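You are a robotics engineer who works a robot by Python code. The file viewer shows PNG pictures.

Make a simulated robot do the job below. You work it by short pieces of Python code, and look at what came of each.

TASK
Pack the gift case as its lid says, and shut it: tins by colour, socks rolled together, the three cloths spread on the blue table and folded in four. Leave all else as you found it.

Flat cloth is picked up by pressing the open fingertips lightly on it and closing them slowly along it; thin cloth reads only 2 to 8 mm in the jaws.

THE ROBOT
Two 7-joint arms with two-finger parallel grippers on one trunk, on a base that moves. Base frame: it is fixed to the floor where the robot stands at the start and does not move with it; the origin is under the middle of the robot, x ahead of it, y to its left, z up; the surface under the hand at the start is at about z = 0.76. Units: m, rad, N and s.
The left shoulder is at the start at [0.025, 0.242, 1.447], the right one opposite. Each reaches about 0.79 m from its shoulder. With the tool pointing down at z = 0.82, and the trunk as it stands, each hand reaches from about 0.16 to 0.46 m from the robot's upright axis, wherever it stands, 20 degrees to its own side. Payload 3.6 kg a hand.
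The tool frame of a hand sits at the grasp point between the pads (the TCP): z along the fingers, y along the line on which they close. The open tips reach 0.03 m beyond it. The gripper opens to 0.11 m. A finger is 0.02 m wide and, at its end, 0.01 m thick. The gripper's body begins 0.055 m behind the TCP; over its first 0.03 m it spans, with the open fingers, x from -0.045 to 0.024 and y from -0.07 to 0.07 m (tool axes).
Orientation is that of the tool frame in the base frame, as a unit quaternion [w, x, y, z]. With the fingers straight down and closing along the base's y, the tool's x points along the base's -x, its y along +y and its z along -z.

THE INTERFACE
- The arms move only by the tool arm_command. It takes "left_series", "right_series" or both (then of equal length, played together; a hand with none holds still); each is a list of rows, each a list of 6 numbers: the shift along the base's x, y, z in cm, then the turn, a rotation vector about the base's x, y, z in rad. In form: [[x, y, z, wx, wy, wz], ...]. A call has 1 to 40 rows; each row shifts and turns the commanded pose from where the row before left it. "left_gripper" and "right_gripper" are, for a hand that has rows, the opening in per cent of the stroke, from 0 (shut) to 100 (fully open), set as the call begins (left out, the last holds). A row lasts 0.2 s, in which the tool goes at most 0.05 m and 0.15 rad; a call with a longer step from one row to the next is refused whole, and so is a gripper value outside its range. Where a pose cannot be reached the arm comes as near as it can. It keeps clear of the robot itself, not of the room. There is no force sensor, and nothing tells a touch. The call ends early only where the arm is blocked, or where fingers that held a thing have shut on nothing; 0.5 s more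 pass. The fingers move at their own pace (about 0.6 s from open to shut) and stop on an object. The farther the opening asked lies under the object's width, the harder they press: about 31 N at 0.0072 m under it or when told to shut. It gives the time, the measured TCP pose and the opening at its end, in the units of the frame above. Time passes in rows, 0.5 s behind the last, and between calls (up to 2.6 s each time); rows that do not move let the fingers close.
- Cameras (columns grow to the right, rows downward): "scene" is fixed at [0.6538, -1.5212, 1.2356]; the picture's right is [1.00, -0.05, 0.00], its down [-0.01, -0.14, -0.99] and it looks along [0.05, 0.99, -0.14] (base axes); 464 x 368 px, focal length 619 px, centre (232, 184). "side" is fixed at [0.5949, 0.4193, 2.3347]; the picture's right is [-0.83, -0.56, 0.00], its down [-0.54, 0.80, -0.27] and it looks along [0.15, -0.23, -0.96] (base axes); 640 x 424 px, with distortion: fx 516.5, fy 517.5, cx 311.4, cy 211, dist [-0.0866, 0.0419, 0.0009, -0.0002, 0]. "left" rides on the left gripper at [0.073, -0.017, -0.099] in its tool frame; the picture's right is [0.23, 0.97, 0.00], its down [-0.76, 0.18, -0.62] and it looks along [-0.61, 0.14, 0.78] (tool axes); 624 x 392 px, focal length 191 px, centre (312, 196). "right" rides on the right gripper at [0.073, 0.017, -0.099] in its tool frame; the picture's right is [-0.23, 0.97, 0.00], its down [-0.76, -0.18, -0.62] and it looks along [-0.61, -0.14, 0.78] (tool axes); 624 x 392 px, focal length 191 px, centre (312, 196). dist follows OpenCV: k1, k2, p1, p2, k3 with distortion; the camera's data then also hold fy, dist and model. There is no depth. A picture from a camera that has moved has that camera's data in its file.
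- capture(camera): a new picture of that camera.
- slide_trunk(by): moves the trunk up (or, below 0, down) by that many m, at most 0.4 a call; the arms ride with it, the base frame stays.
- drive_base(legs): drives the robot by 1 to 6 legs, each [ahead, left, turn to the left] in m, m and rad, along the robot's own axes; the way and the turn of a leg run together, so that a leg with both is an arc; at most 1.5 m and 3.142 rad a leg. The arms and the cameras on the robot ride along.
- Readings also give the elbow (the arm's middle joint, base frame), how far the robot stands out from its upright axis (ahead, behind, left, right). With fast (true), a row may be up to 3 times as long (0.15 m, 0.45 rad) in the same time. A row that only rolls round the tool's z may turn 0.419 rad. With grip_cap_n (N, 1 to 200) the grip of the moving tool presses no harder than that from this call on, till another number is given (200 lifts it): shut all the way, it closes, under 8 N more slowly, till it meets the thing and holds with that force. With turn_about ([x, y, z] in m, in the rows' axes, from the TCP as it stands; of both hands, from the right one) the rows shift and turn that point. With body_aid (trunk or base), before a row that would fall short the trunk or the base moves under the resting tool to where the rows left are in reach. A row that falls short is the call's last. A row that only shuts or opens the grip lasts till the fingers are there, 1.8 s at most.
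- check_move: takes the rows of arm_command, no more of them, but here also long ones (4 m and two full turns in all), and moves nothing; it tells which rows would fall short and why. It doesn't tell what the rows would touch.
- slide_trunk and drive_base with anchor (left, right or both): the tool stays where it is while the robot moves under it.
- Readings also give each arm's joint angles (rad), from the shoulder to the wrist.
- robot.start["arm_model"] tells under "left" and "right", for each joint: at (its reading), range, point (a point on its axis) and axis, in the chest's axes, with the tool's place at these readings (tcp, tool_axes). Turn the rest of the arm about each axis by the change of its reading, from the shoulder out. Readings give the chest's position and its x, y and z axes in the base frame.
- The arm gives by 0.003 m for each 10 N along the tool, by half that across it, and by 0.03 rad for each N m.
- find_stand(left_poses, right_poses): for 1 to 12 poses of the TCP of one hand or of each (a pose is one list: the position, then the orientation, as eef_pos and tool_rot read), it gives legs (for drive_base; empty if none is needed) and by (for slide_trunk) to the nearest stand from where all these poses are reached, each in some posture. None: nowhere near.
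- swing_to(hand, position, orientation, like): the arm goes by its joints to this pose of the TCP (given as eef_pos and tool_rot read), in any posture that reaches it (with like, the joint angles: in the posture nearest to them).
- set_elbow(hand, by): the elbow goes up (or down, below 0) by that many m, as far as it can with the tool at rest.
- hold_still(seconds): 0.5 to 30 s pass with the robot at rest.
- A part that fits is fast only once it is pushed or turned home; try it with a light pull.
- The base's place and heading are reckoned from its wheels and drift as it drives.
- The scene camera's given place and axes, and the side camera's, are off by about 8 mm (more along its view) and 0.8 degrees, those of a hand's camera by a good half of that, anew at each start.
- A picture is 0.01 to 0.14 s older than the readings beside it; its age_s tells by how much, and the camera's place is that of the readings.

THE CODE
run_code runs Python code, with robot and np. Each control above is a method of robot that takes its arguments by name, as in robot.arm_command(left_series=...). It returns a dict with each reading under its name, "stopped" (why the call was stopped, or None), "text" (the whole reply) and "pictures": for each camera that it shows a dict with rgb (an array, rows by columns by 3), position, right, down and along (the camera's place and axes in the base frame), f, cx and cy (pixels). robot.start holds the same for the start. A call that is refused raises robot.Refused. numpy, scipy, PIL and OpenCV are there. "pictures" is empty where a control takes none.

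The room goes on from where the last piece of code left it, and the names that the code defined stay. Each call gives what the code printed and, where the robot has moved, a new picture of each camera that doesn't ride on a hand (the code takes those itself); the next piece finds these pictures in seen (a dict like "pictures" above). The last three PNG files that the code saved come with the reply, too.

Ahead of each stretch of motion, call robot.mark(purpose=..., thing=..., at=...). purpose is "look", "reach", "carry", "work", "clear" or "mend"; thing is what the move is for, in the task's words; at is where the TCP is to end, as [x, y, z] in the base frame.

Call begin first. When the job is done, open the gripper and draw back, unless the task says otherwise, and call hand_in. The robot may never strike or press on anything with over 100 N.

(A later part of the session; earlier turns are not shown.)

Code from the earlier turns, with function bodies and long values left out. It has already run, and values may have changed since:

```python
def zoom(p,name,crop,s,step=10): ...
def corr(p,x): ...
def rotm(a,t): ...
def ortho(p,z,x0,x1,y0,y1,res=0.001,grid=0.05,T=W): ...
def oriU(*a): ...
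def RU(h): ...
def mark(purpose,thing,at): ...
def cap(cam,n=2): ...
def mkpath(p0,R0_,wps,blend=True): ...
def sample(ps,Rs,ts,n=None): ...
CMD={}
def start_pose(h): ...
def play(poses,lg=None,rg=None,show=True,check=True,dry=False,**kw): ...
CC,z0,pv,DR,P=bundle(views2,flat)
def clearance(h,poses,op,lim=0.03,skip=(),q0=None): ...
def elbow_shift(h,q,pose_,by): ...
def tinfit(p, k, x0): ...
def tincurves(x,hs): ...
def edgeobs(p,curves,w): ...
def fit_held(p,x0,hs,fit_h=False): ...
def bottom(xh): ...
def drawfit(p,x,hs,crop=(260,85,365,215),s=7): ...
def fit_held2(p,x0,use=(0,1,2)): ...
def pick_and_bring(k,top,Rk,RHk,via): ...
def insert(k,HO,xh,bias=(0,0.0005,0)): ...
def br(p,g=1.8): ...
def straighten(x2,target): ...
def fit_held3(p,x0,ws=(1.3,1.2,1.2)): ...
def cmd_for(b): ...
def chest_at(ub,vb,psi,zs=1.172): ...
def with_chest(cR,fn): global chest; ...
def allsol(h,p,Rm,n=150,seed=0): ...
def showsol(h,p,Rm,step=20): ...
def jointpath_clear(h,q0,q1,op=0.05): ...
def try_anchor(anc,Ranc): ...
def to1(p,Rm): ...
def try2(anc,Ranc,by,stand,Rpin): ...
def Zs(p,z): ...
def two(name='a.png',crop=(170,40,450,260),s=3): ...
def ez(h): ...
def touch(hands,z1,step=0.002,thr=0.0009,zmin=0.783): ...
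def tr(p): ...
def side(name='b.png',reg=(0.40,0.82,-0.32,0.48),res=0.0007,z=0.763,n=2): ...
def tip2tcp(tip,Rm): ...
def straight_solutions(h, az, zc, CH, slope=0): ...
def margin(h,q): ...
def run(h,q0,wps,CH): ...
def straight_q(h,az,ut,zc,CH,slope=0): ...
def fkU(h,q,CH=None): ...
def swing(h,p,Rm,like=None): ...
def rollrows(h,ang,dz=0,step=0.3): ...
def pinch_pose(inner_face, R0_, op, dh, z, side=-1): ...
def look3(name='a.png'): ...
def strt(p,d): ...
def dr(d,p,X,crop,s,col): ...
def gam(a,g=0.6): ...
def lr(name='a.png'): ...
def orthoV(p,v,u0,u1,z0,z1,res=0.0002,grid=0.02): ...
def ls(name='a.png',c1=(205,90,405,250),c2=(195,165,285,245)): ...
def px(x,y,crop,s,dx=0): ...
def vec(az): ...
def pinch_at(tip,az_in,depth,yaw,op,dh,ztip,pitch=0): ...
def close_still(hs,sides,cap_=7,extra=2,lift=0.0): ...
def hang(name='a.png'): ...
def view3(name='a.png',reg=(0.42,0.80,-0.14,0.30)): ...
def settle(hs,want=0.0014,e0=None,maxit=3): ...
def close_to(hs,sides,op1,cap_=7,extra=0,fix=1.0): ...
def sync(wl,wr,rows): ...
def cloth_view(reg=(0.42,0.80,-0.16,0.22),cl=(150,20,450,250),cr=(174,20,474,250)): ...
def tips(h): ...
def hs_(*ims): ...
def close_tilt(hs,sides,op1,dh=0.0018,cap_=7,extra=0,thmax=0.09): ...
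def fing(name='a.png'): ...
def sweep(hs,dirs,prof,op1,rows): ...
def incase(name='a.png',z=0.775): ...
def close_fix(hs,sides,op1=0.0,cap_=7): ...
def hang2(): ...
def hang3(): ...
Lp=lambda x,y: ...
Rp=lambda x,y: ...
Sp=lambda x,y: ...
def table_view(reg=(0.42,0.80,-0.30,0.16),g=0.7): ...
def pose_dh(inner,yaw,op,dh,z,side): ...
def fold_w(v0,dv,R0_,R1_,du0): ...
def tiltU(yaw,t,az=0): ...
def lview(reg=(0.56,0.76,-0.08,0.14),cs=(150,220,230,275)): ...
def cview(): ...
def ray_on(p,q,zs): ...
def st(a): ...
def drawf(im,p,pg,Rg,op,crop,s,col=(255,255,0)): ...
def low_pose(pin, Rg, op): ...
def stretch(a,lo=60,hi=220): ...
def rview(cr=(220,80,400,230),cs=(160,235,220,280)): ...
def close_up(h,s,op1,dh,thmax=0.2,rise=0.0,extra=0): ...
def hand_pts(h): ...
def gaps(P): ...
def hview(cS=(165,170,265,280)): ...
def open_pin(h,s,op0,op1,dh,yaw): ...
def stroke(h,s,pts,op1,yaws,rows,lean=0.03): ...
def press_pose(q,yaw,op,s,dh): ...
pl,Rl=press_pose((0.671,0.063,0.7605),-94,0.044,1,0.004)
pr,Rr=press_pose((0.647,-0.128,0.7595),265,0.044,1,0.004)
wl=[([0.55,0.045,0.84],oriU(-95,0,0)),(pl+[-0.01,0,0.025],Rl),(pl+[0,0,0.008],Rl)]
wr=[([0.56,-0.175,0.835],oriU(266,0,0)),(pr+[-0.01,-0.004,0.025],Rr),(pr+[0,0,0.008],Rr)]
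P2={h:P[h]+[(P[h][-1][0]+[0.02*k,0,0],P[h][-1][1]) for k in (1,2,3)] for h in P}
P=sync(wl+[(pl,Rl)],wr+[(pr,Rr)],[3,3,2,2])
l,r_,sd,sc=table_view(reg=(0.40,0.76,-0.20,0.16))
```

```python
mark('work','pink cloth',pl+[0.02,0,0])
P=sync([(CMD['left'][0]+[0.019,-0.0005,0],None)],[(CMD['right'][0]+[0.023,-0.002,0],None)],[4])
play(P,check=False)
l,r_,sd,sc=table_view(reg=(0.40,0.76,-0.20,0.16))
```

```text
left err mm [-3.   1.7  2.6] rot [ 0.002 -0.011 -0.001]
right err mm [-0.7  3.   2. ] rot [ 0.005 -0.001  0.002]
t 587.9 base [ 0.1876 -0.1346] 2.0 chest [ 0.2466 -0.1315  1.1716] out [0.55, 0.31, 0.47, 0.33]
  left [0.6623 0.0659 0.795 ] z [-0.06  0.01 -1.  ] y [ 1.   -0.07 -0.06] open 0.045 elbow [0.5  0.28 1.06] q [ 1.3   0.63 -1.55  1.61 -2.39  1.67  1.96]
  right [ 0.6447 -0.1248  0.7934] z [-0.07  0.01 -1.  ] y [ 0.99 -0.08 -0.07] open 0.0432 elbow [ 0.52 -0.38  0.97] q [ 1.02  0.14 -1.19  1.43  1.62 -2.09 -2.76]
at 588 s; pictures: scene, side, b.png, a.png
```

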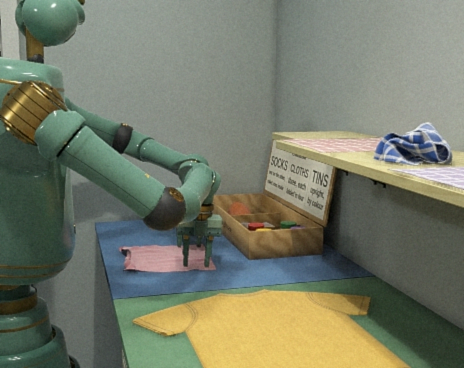

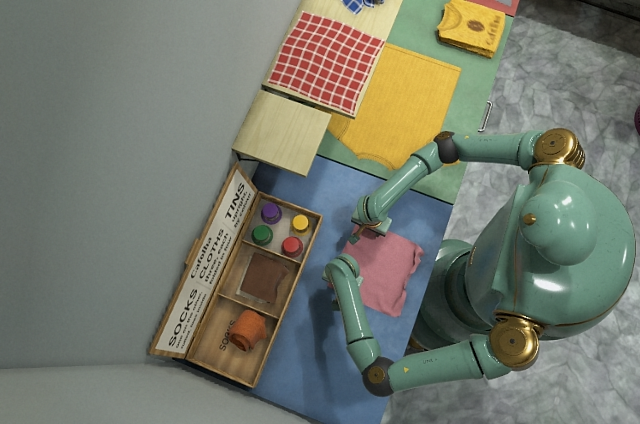

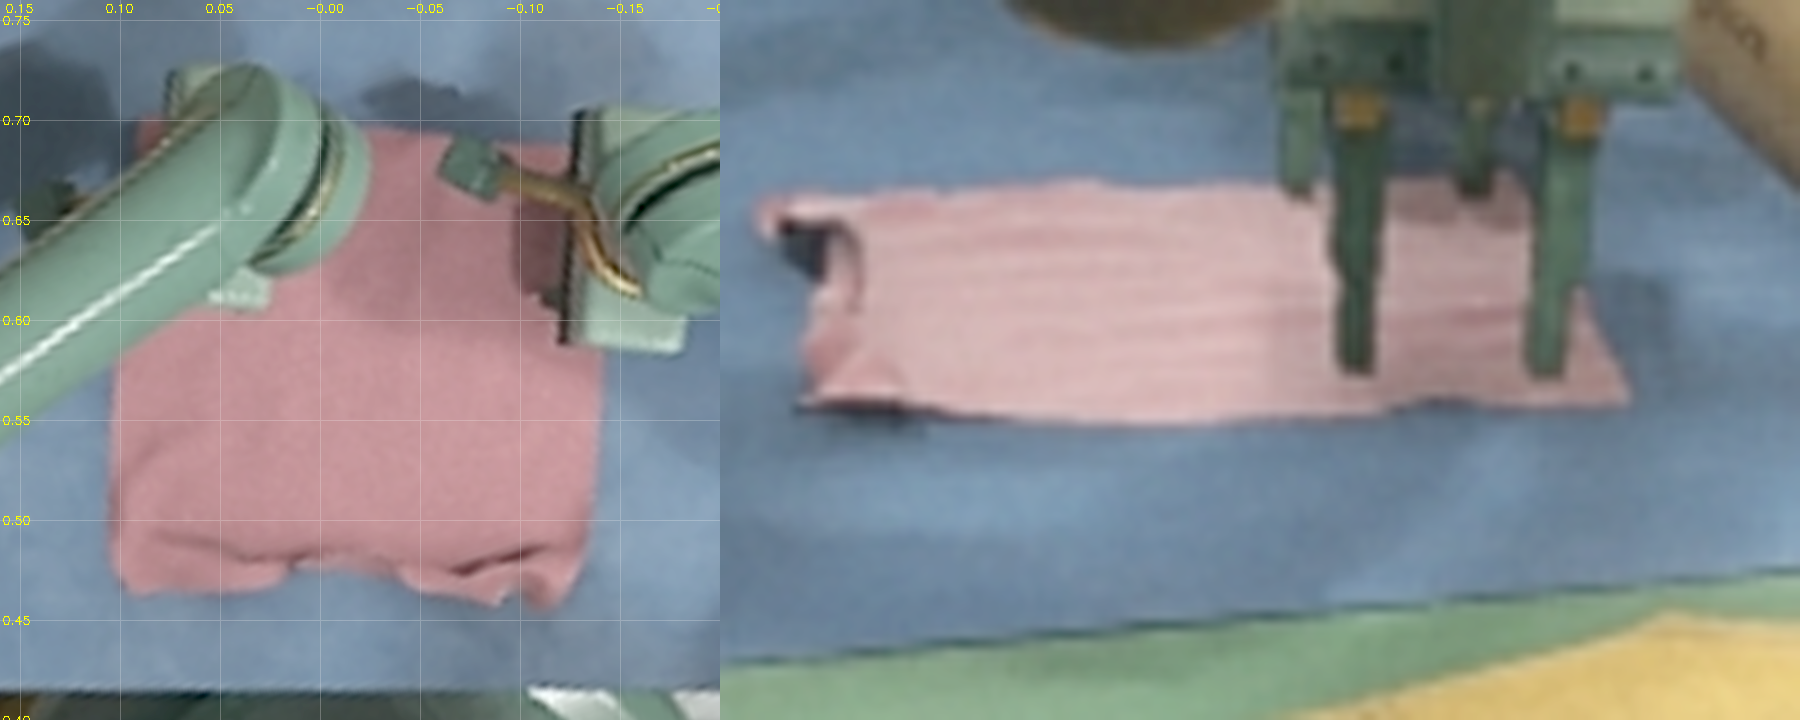

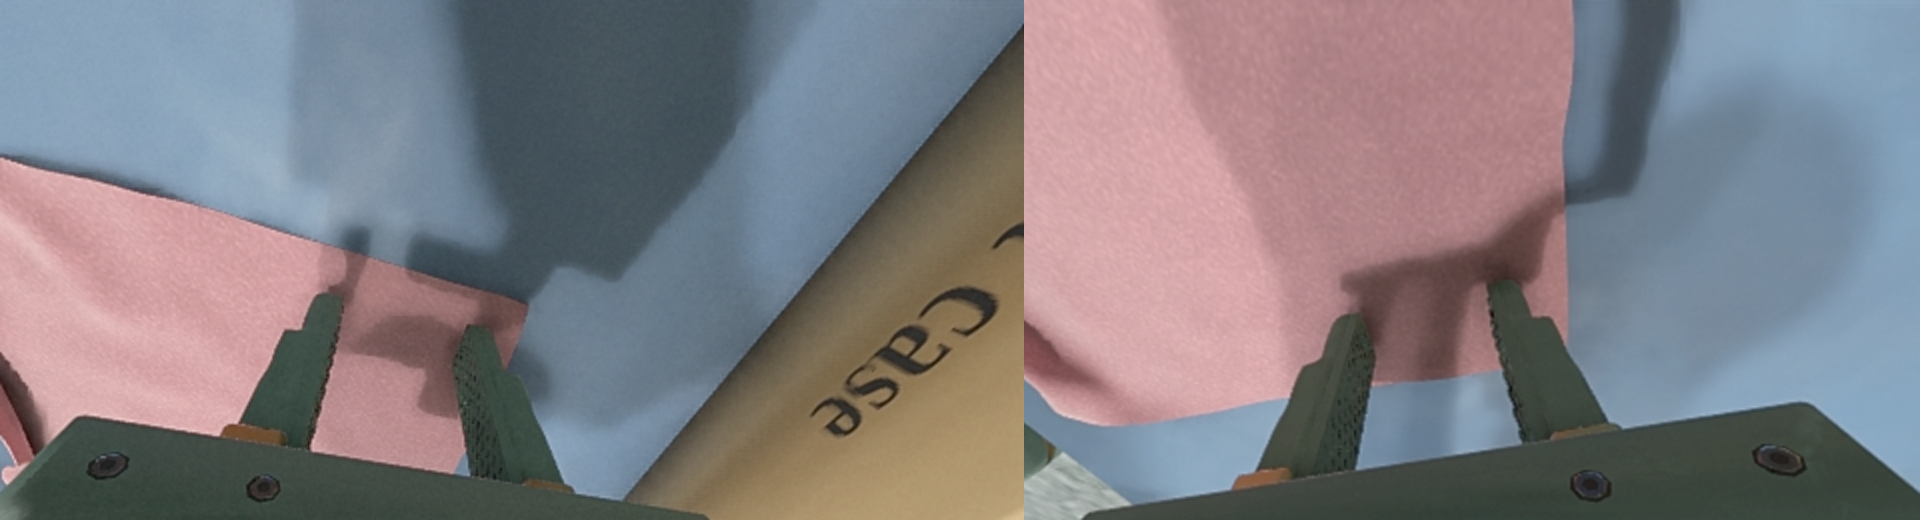

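```python
mark('work','pink cloth',pl+[0.043,0,0])
P=sync([(CMD['left'][0]+[0.024,-0.0005,0],None)],[(CMD['right'][0]+[0.030,-0.002,0],oriU(263,0,0)@rotm([1,0,0],0.074))],[4])
play(P)
l,r_,sd,sc=table_view(reg=(0.40,0.76,-0.20,0.16))
```

```text
left err mm [-2.7  1.8  2.7] rot [ 0.002 -0.011 -0.001]
right err mm [-0.4  2.5  2.4] rot [0.009 0.005 0.   ]
t 589.1 base [ 0.1876 -0.1346] 2.0 chest [ 0.2465 -0.1314  1.1716] out [0.57, 0.31, 0.45, 0.32]
  left [0.6867 0.0655 0.7951] z [-0.06  0.01 -1.  ] y [ 1.   -0.07 -0.06] open 0.045 elbow [0.51 0.27 1.06] q [ 1.32  0.58 -1.54  1.49 -2.36  1.67  1.9 ]
  right [ 0.675  -0.1273  0.7938] z [-0.08  0.02 -1.  ] y [ 0.99 -0.12 -0.08] open 0.0432 elbow [ 0.53 -0.37  0.98] q [ 1.06  0.1  -1.15  1.29  1.6  -2.05 -2.85]
at 589 s; pictures: scene, side, b.png, a.png
```

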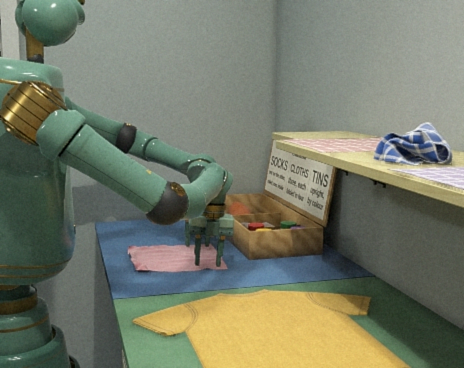

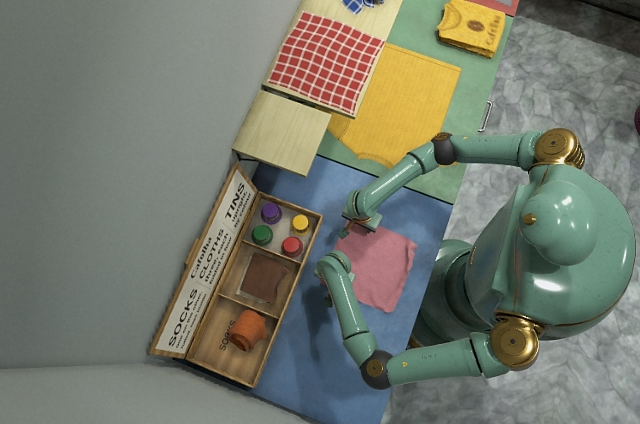

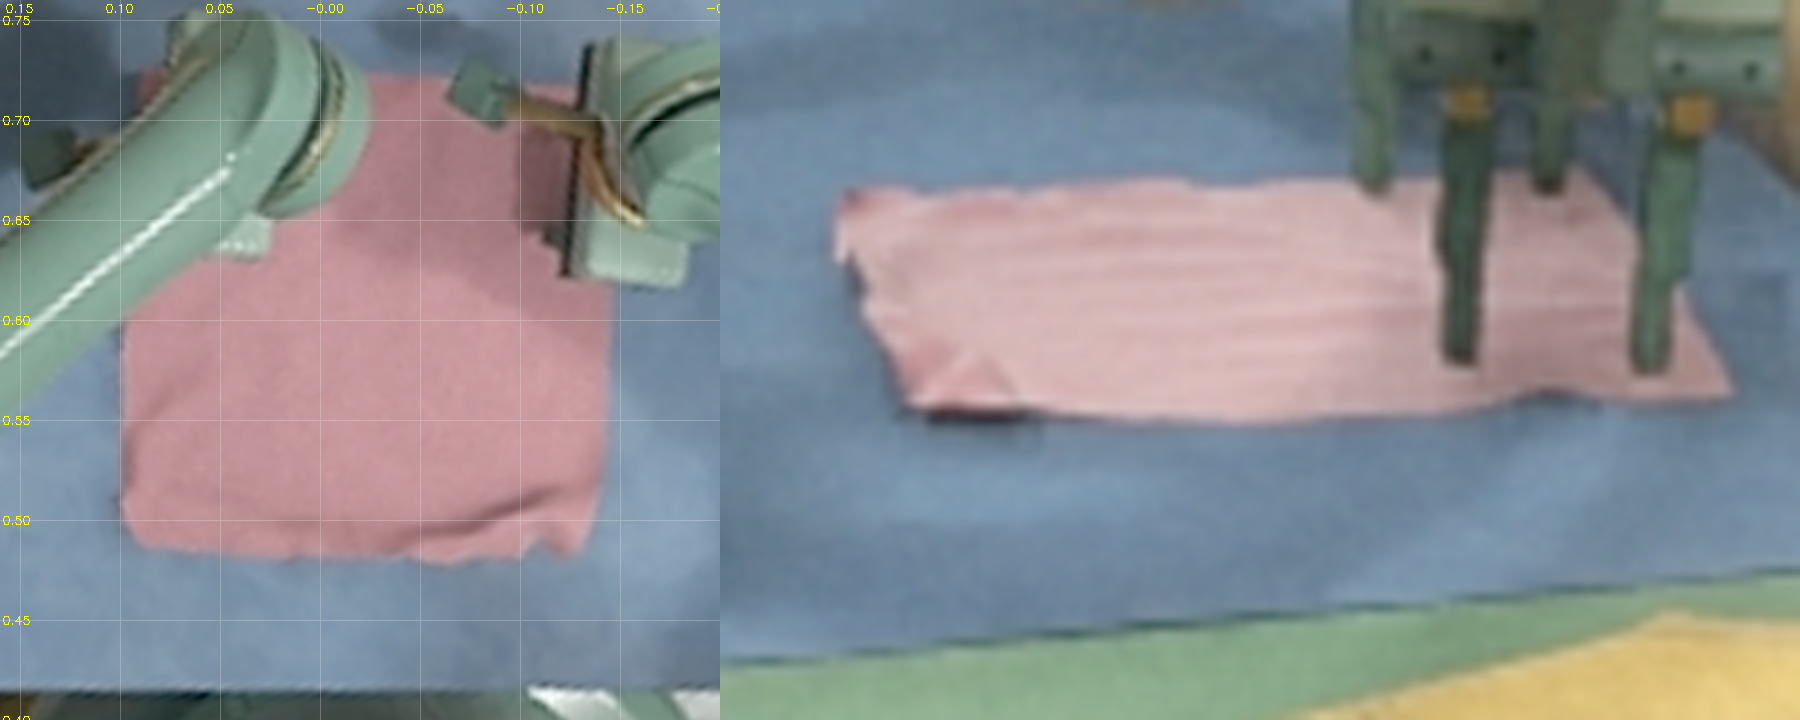

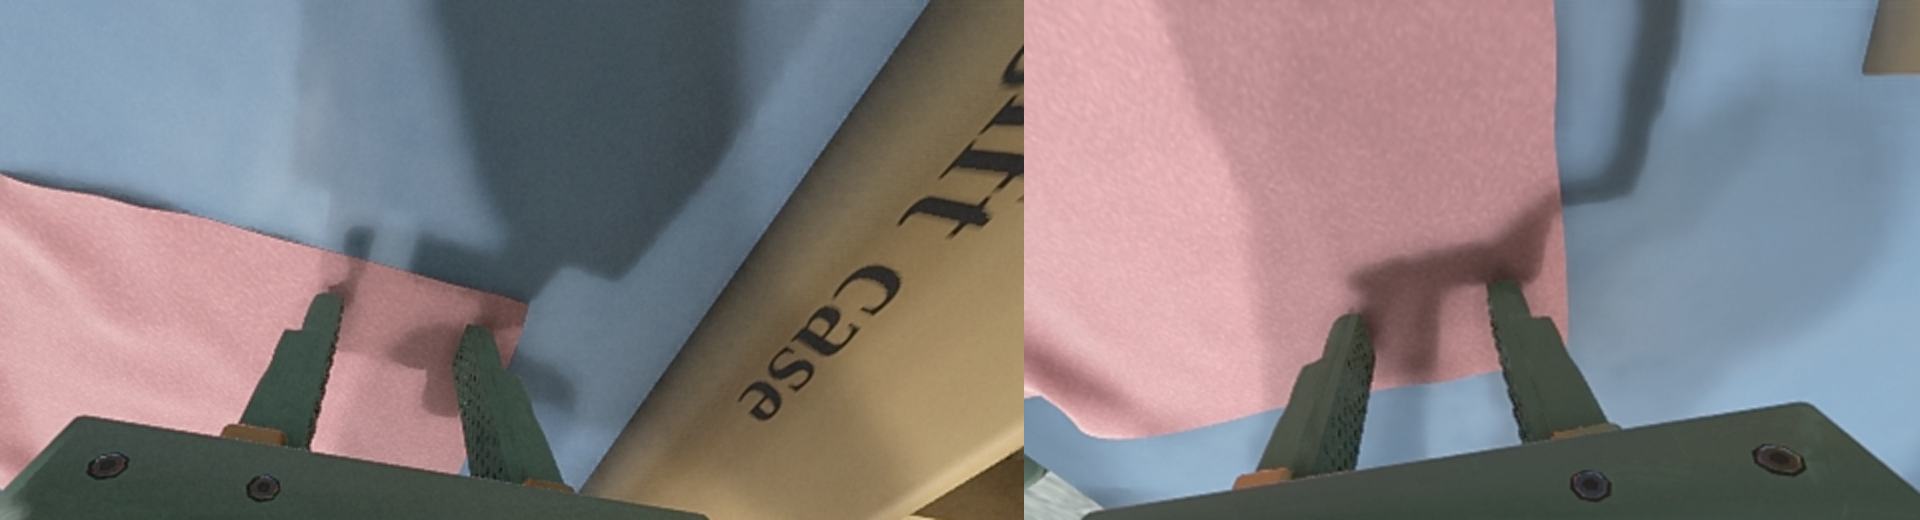

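```python
mark('work','pink cloth',pl+[0.051,0,0])
P=sync([(CMD['left'][0]+[0.007,0.001,0],None)],[(CMD['right'][0]+[0.011,-0.001,0],oriU(261,0,0)@rotm([1,0,0],0.074))],[2])
play(P)
l,r_,sd,sc=table_view(reg=(0.40,0.76,-0.20,0.16))
```

```text
left err mm [-2.6  1.7  2.5] rot [ 0.002 -0.011 -0.001]
right err mm [-0.5  2.9  2.3] rot [ 0.007 -0.     0.006]
t 589.8 base [ 0.1876 -0.1346] 2.0 chest [ 0.2467 -0.1315  1.1716] out [0.58, 0.31, 0.45, 0.32]
  left [0.6937 0.0664 0.7949] z [-0.06  0.01 -1.  ] y [ 1.   -0.07 -0.06] open 0.045 elbow [0.51 0.26 1.06] q [ 1.32  0.57 -1.54  1.46 -2.35  1.66  1.87]
  right [ 0.6859 -0.128   0.7937] z [-0.07  0.02 -1.  ] y [ 0.99 -0.15 -0.07] open 0.0432 elbow [ 0.53 -0.37  0.98] q [ 1.07  0.09 -1.14  1.24  1.58 -2.03 -2.86]
at 590 s; pictures: scene, side, b.png, a.png
```

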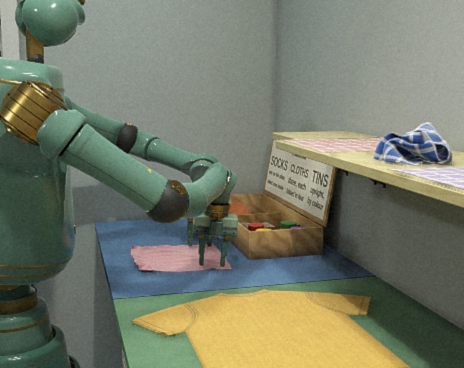

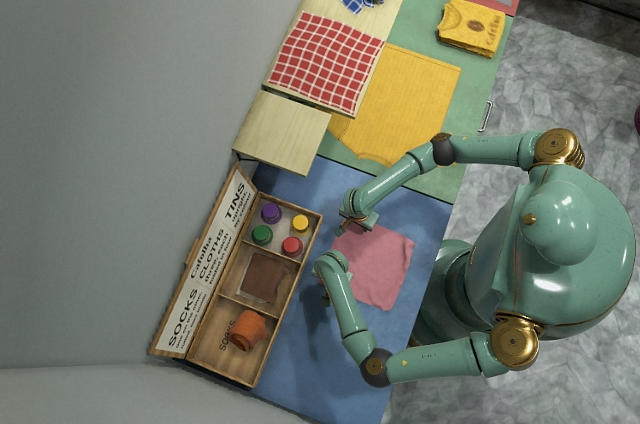

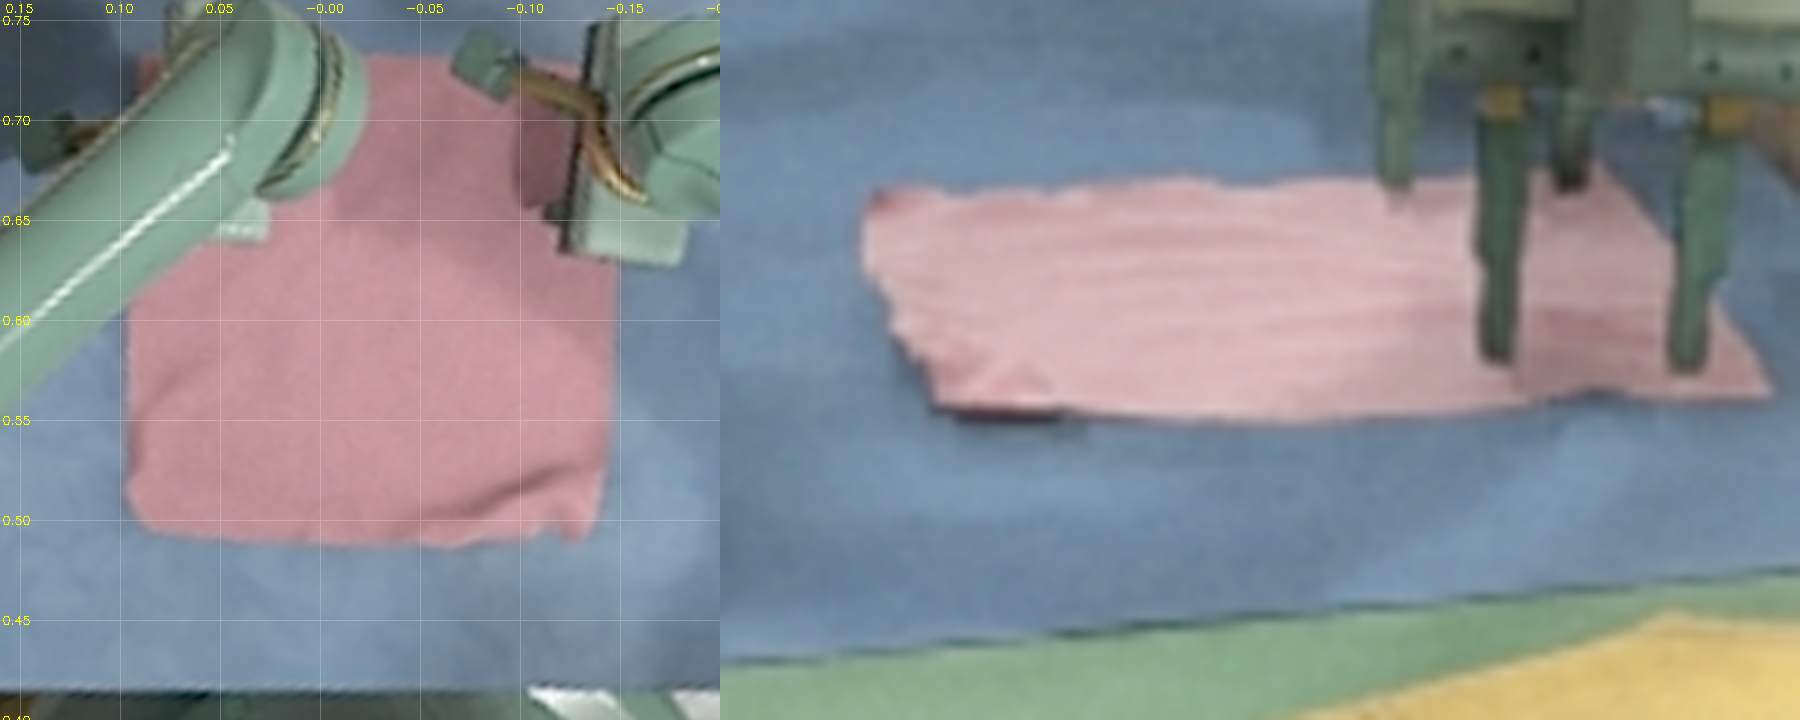

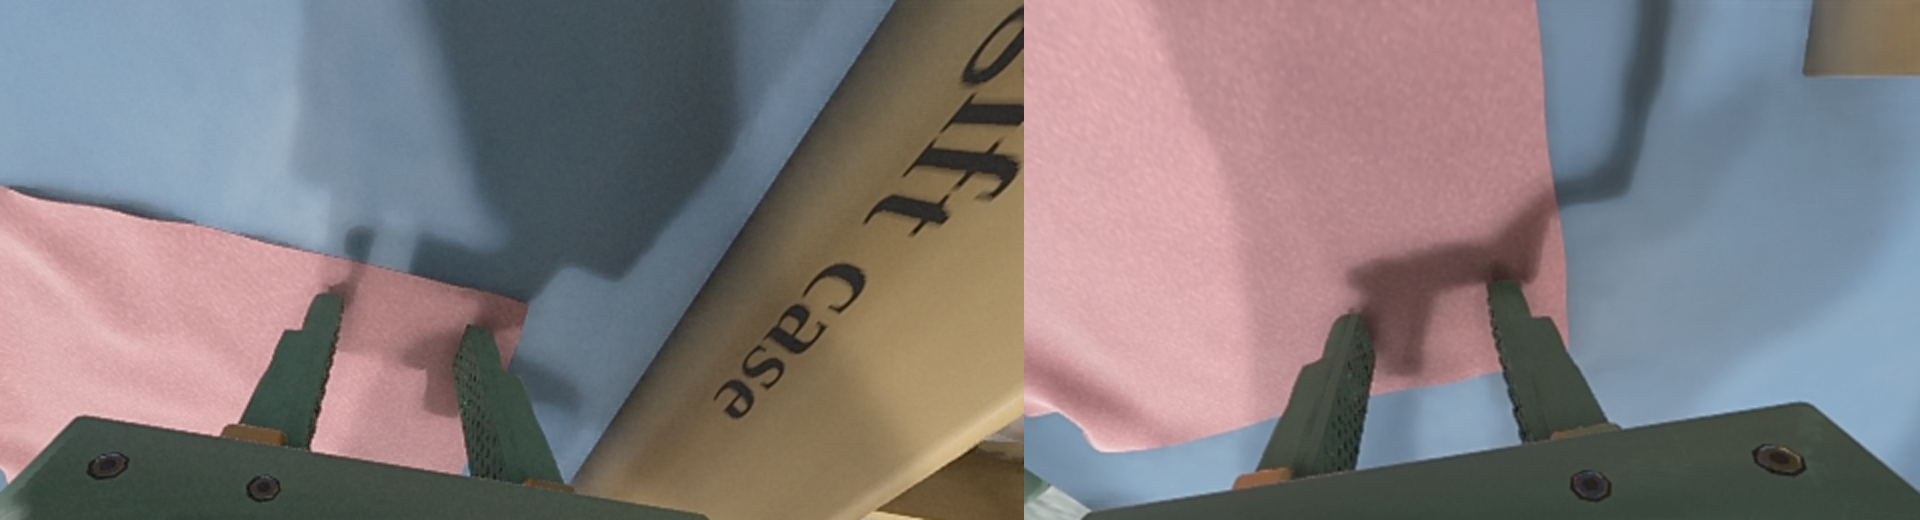

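```python
mark('reach','pink cloth',[0.52,0.062,0.825])
wl=[(CMD['left'][0]+[-0.002,0,0.012],None),([0.65,0.064,0.83],oriU(-93,0,0)),([0.52,0.064,0.828],oriU(-92,0,0))]
wr=[(CMD['right'][0]+[-0.002,0,0.012],None),([0.645,-0.128,0.83],oriU(263,0,0)),([0.515,-0.126,0.828],oriU(268,0,0))]
P=sync(wl,wr,[1,2,4]); print(gaps(P))
play(P)
l,r_,sd,sc=table_view(reg=(0.42,0.78,-0.20,0.16))
hs_(gam(ortho(l,0.762,0.46,0.62,0.0,0.14,res=0.0002),0.6),gam(ortho(r_,0.762,0.46,0.62,-0.18,-0.04,res=0.0002),0.6)).save('c.png')
```

```text
[0.052, 0.05, 0.048, 0.047, 0.046, 0.046, 0.045]
left err mm [-2.8  2.1  1. ] rot [ 0.001 -0.004 -0.003]
right err mm [-0.   2.4  0.3] rot [ 0.004  0.001 -0.   ]
t 591.7 base [ 0.1876 -0.1346] 2.0 chest [ 0.2478 -0.1314  1.1717] out [0.4, 0.31, 0.53, 0.35]
  left [0.5172 0.0661 0.829 ] z [ 0.  0. -1.] y [ 1.   -0.04  0.  ] open 0.045 elbow [0.44 0.34 1.06] q [ 1.24  0.89 -1.61  2.29 -2.63  1.76  2.39]
  right [ 0.515  -0.1236  0.8283] z [-0.  0. -1.] y [ 1.   -0.04 -0.  ] open 0.0435 elbow [ 0.51 -0.41  0.97] q [ 1.02  0.24 -1.4   1.99  1.73 -2.26 -2.21]
at 592 s; pictures: scene, side, b.png, a.png, c.png
```

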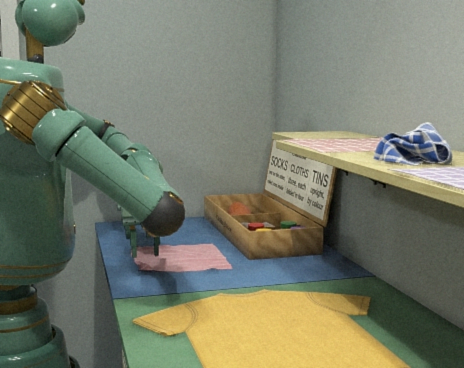

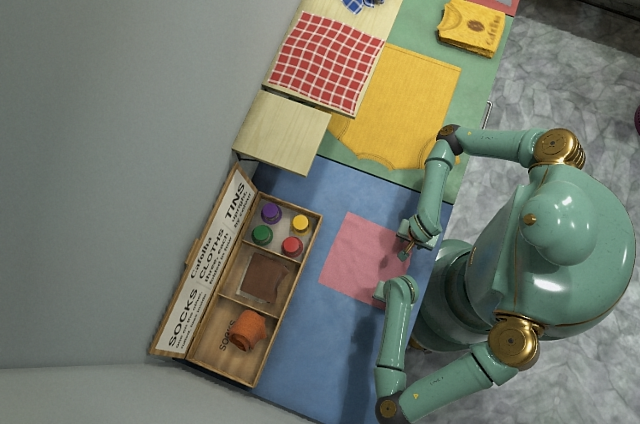

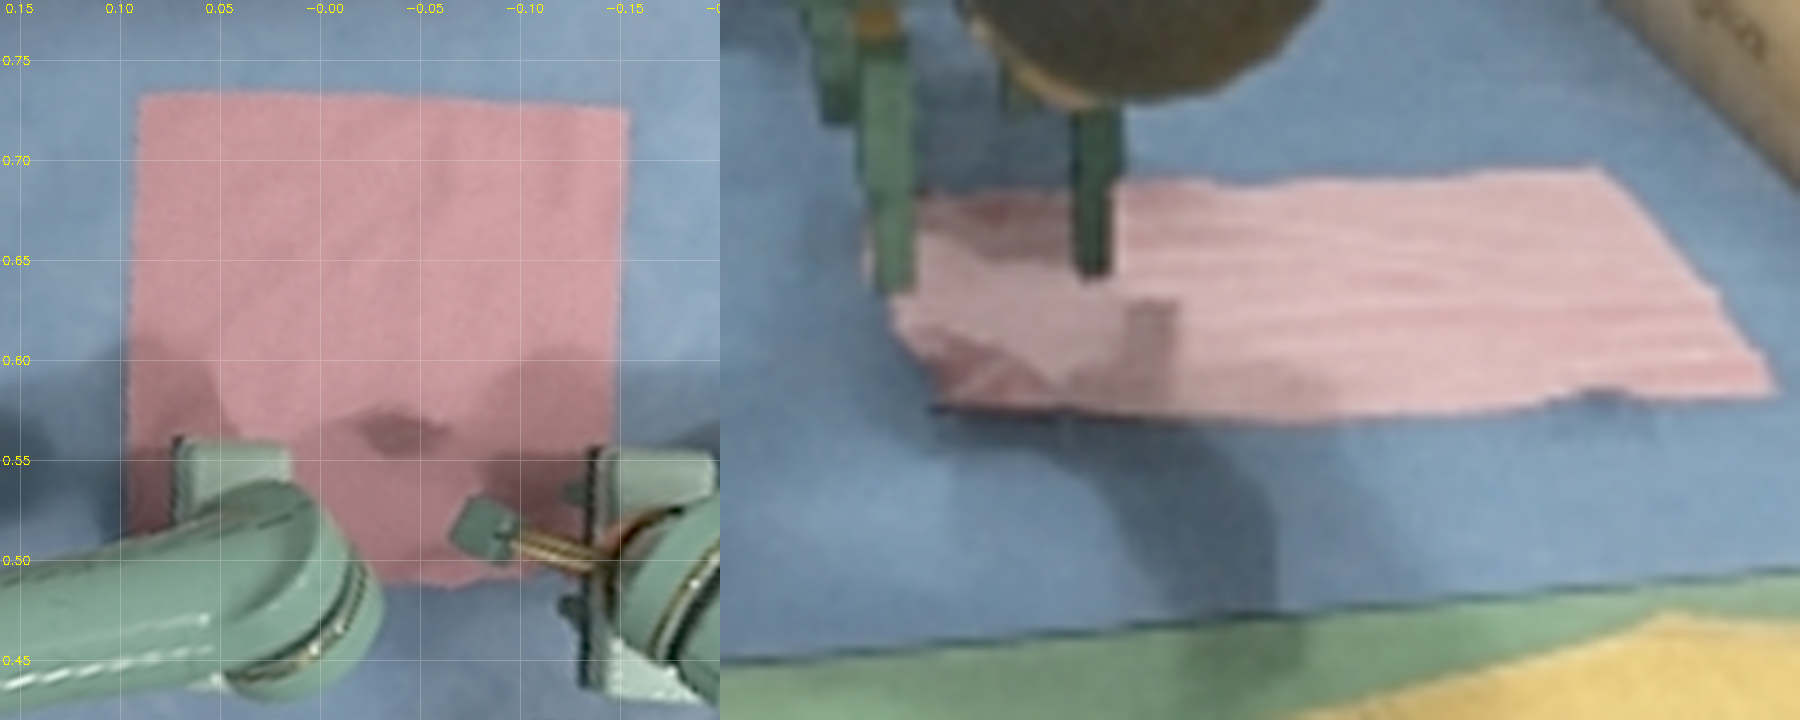

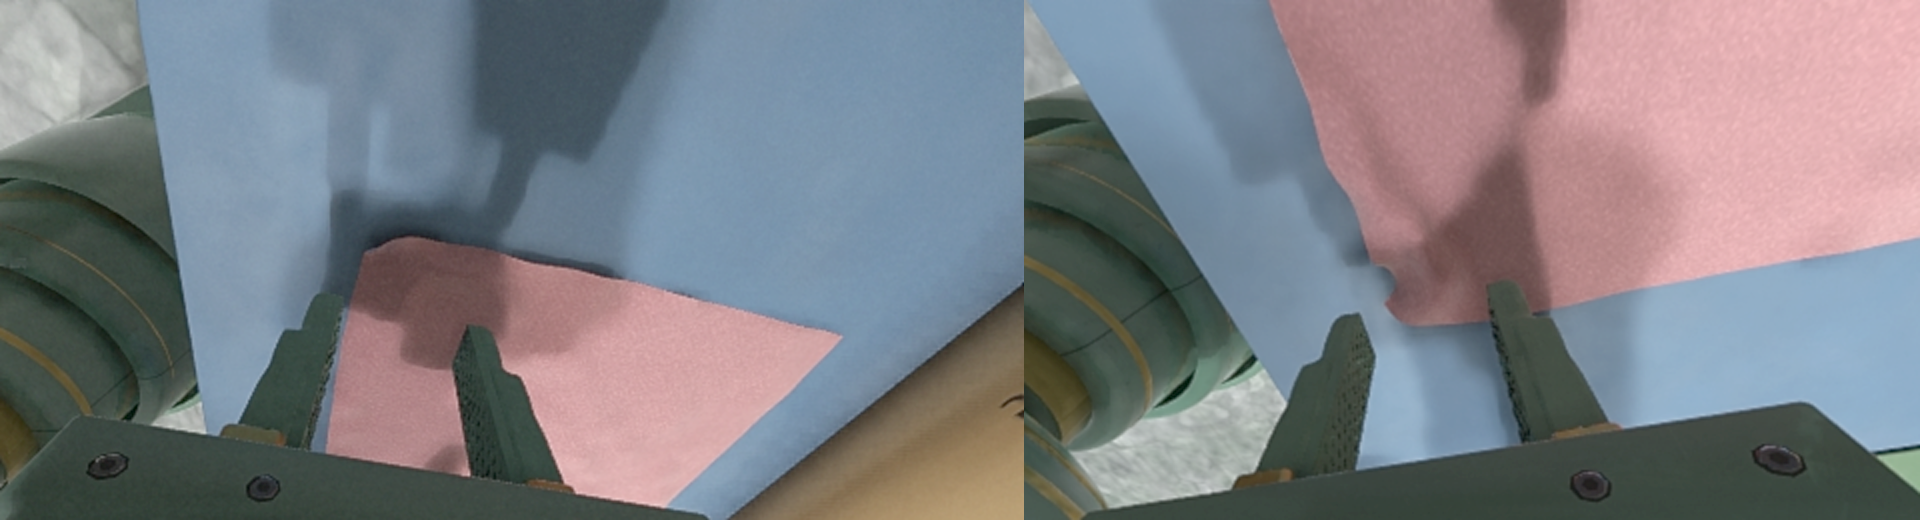

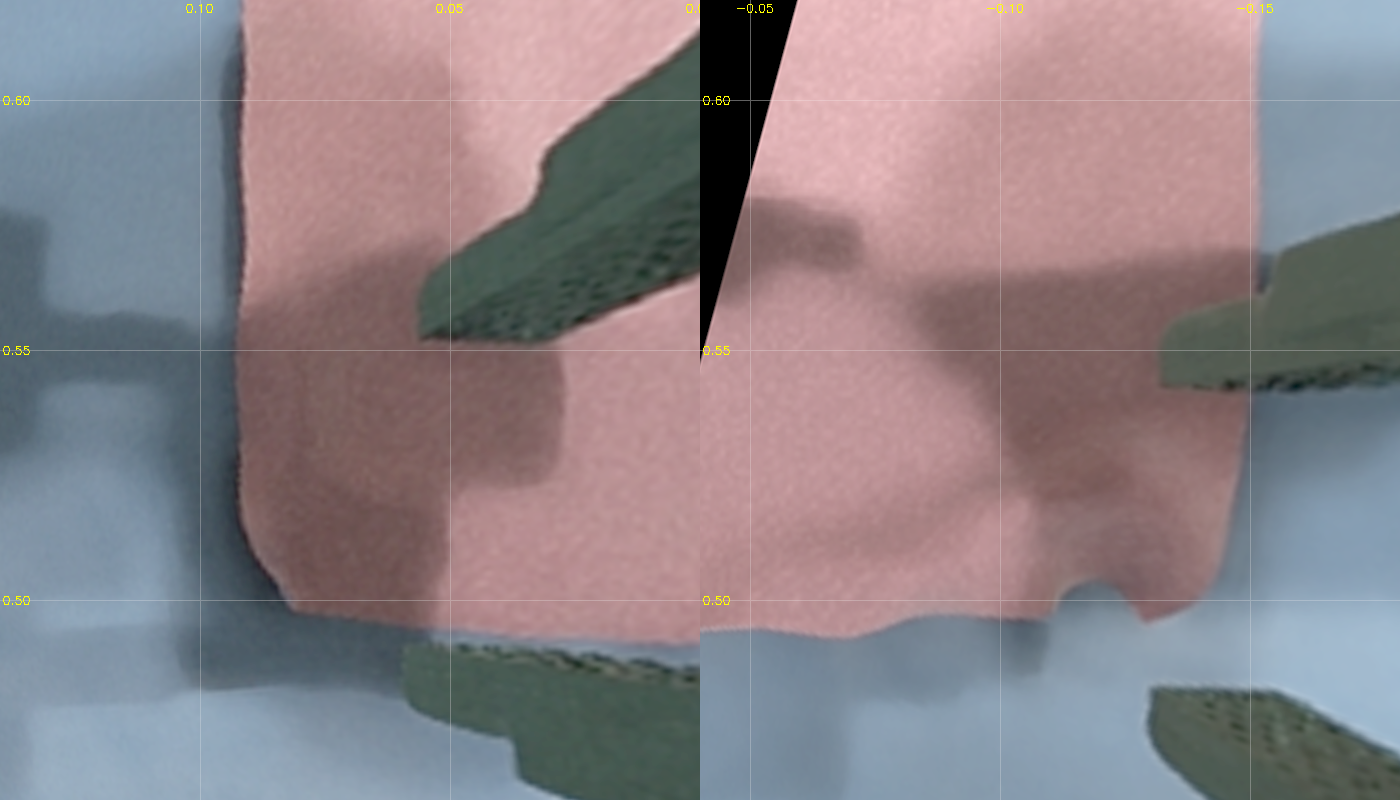

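```python
pl,Rl=press_pose((0.508,0.072,0.7605),-92,0.044,-1,0.004)
pr,Rr=press_pose((0.5045,-0.1385,0.7595),268,0.044,-1,0.004)
mark('reach','pink cloth',pl)
P=sync([(pl+[0,0,0.012],Rl),(pl,Rl)],[(pr+[0,0,0.012],Rr),(pr,Rr)],[2,2]); print(gaps(P))
play(P)
settle(['left','right'],want=0.0014,e0={'left':0.0008,'right':0.0})
l=corr(cap('left',2),CC['left']); r_=corr(cap('right',2),CC['right'])
hs_(gam(zoom(l,None,(200,60,400,210),4),0.6),gam(zoom(r_,None,(200,60,400,210),4),0.6)).save('a.png')
```

```text
[0.056, 0.066, 0.066, 0.066]
left err mm [-2.5  1.8  2.6] rot [-0.     0.003 -0.004]
right err mm [0.2 2.9 1.3] rot [ 0.006  0.008 -0.001]
t 593.3 base [ 0.1876 -0.1346] 2.0 chest [ 0.2475 -0.1314  1.1717] out [0.4, 0.31, 0.53, 0.36]
  left [0.5302 0.073  0.795 ] z [ 0.07 -0.   -1.  ] y [ 1.   -0.04  0.07] open 0.0441 elbow [0.43 0.34 1.05] q [ 1.16  0.9  -1.63  2.22 -2.74  1.66  2.4 ]
  right [ 0.5294 -0.1365  0.7927] z [ 0.07  0.   -1.  ] y [ 1.   -0.04  0.07] open 0.0435 elbow [ 0.49 -0.42  0.95] q [ 0.92  0.28 -1.4   1.95  1.51 -2.19 -2.36]
give mm {'left': np.float64(1.8), 'right': np.float64(1.3)}
at 593 s; pictures: scene, side, a.png
```

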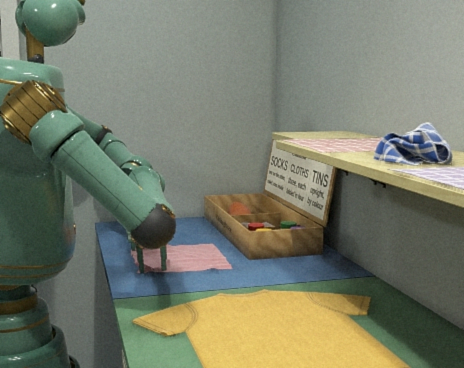

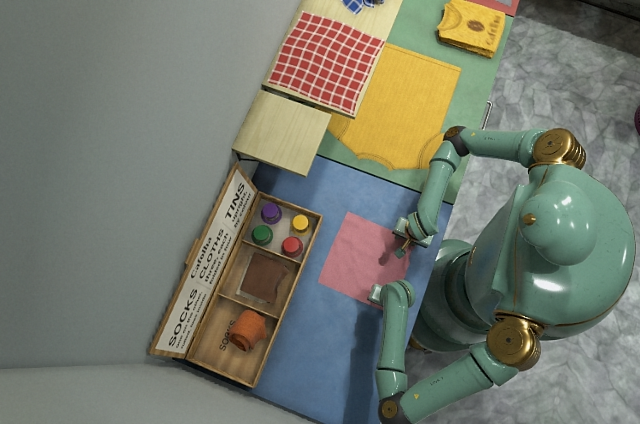

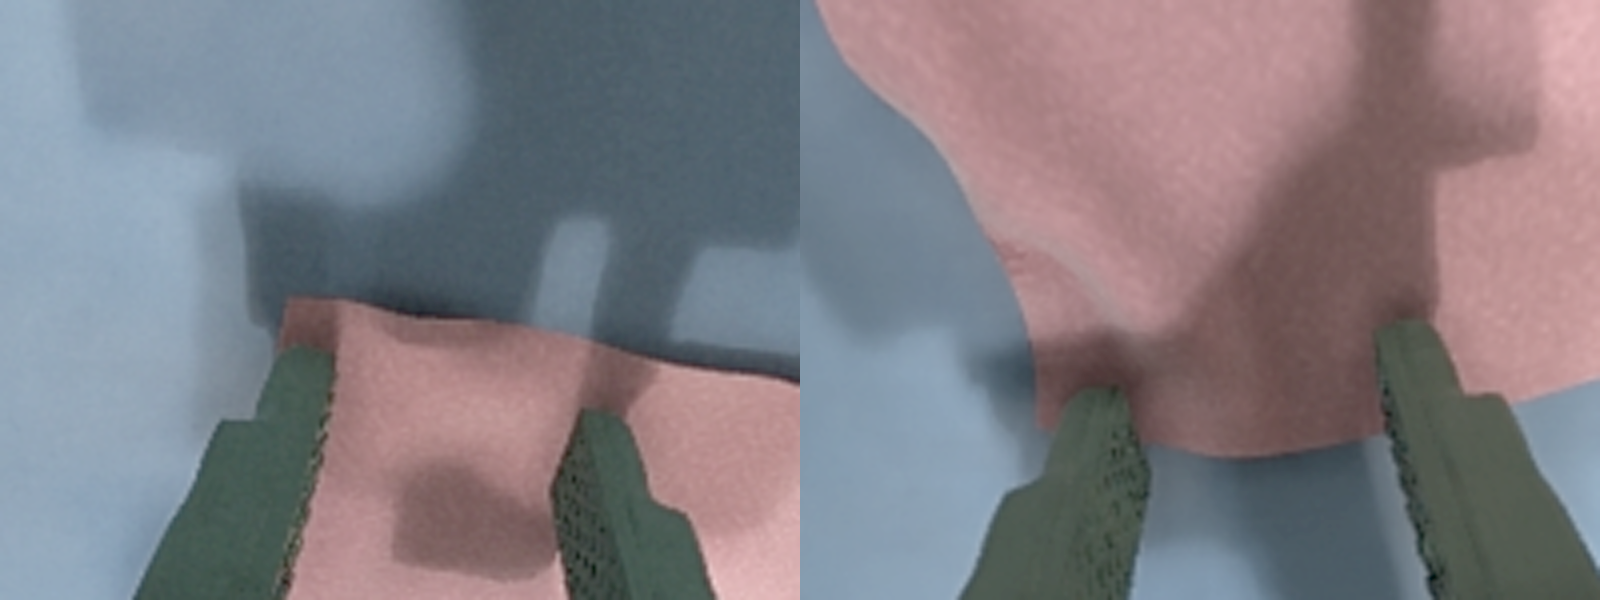

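```python
mark('work','pink cloth',pr+[-0.008,-0.013,0])
P=sync([(CMD['left'][0]+[-0.003,0.002,0],None)],[(CMD['right'][0]+[-0.008,-0.013,0],None)],[3])
play(P,check=False,show=False)
l=corr(cap('left',2),CC['left']); r_=corr(cap('right',2),CC['right'])
hs_(gam(ortho(l,0.762,0.46,0.62,0.0,0.14,res=0.0002),0.6),gam(ortho(r_,0.762,0.46,0.62,-0.18,-0.04,res=0.0002),0.6)).save('c.png')
sc=corr(cap('scene',4),CC['scene']); hs_(gam(zoom(sc,None,(120,230,240,285),14),0.6)).save('a.png')
```

```text
at 594 s; pictures: scene, side, c.png, a.png
```

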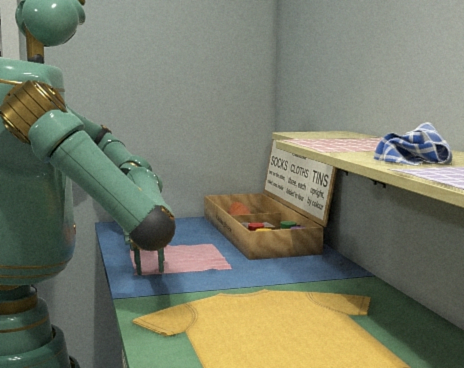

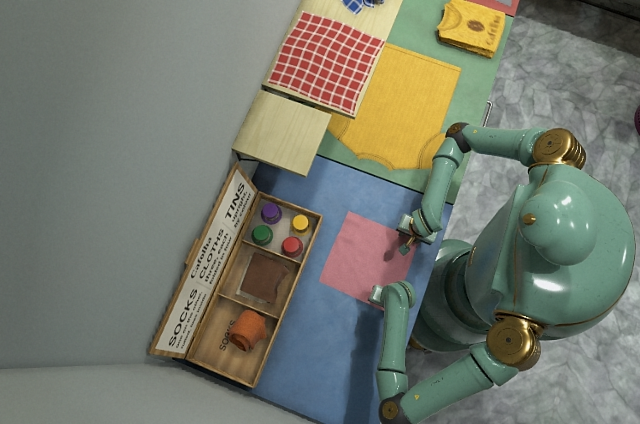

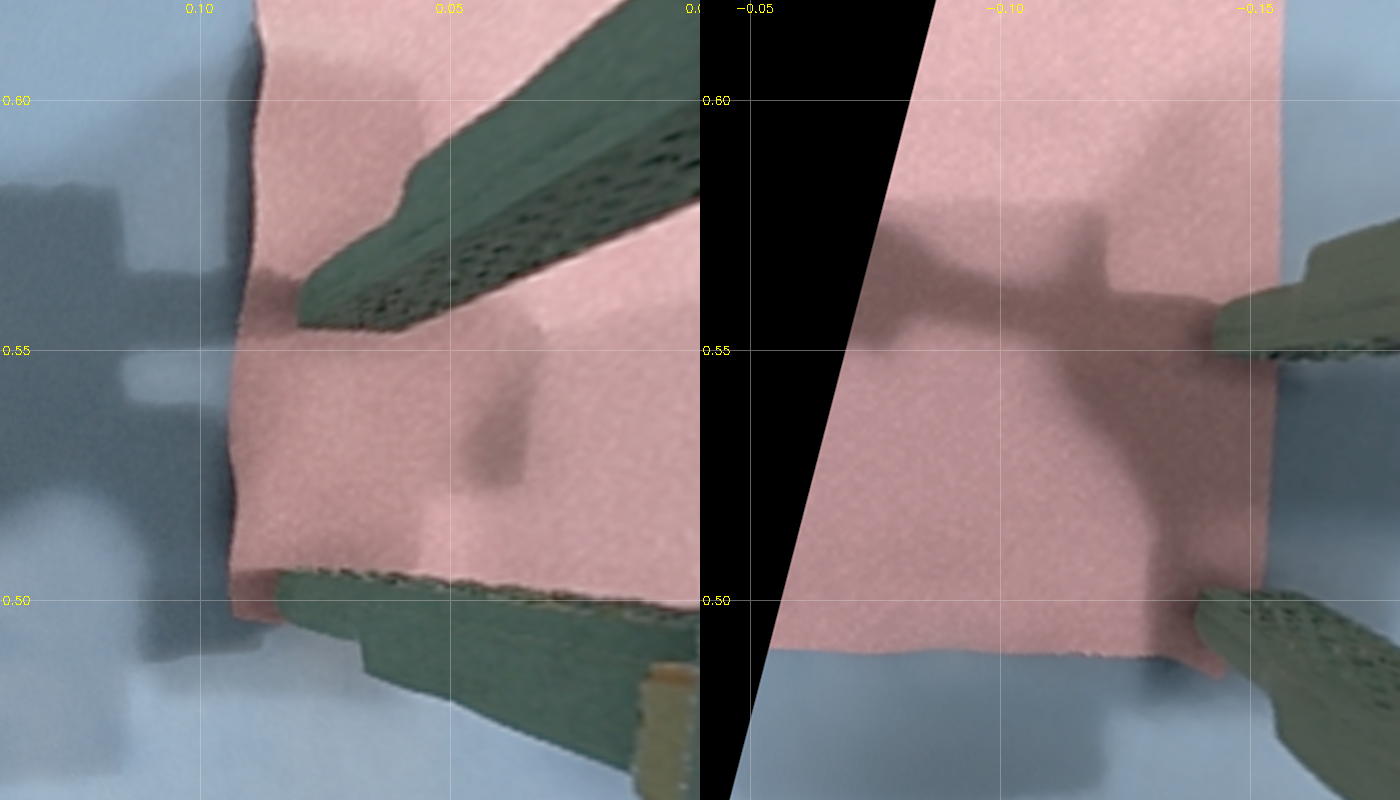

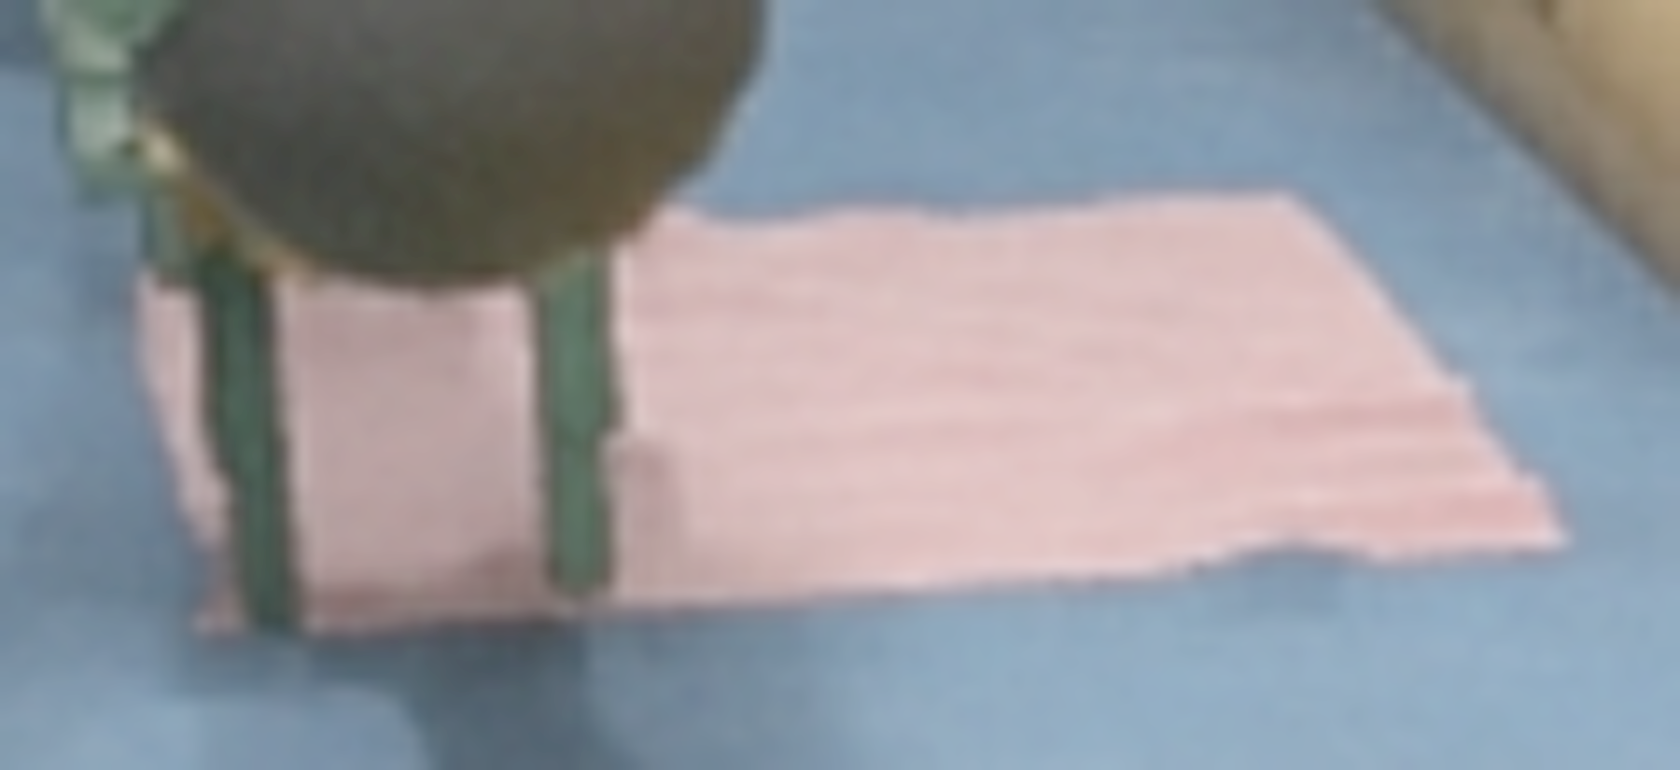

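```python
pl,Rl,sl=pinch_at((0.494+0.0027,0.065-0.0015),-2,0.041,-92,0.044,0.0018,0.7605)
pr,Rr,sr=pinch_at((0.488,-0.123-0.0025),-2,0.041,268,0.044,0.0018,0.7595)
print(pl,pr,sl,sr)
mark('reach','pink cloth',pl)
P=sync([(CMD['left'][0]+[0,0,0.014],None),(pl+[0,0,0.025],Rl)],[(CMD['right'][0]+[0,0,0.014],None),(pr+[0,0,0.025],Rr)],[1,2]); print(gaps(P))
play(P)
l,r_,sd,sc=table_view(reg=(0.42,0.78,-0.20,0.16))
hs_(gam(ortho(l,0.762,0.46,0.62,0.0,0.14,res=0.0002),0.6),gam(ortho(r_,0.762,0.46,0.62,-0.18,-0.04,res=0.0002),0.6)).save('c.png')
```

```text
[0.5147 0.0629 0.7898] [ 0.506  -0.1261  0.7888] 1 1
[0.081, 0.063, 0.045]
left err mm [-3.   2.1  0.9] rot [ 0.004 -0.004 -0.003]
right err mm [-0.4  2.5  0.5] rot [ 0.006  0.006 -0.001]
t 595.4 base [ 0.1876 -0.1346] 2.0 chest [ 0.2474 -0.1314  1.1717] out [0.38, 0.31, 0.53, 0.35]
  left [0.5117 0.0649 0.8157] z [ 0.04  0.   -1.  ] y [ 1.   -0.04  0.04] open 0.0441 elbow [0.44 0.34 1.06] q [ 1.19  0.89 -1.62  2.3  -2.71  1.74  2.42]
  right [ 0.5057 -0.1236  0.8143] z [ 0.03  0.01 -1.  ] y [ 1.   -0.04  0.03] open 0.0435 elbow [ 0.5  -0.41  0.96] q [ 0.96  0.24 -1.42  2.    1.65 -2.27 -2.21]
at 595 s; pictures: scene, side, b.png, a.png, c.png
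```

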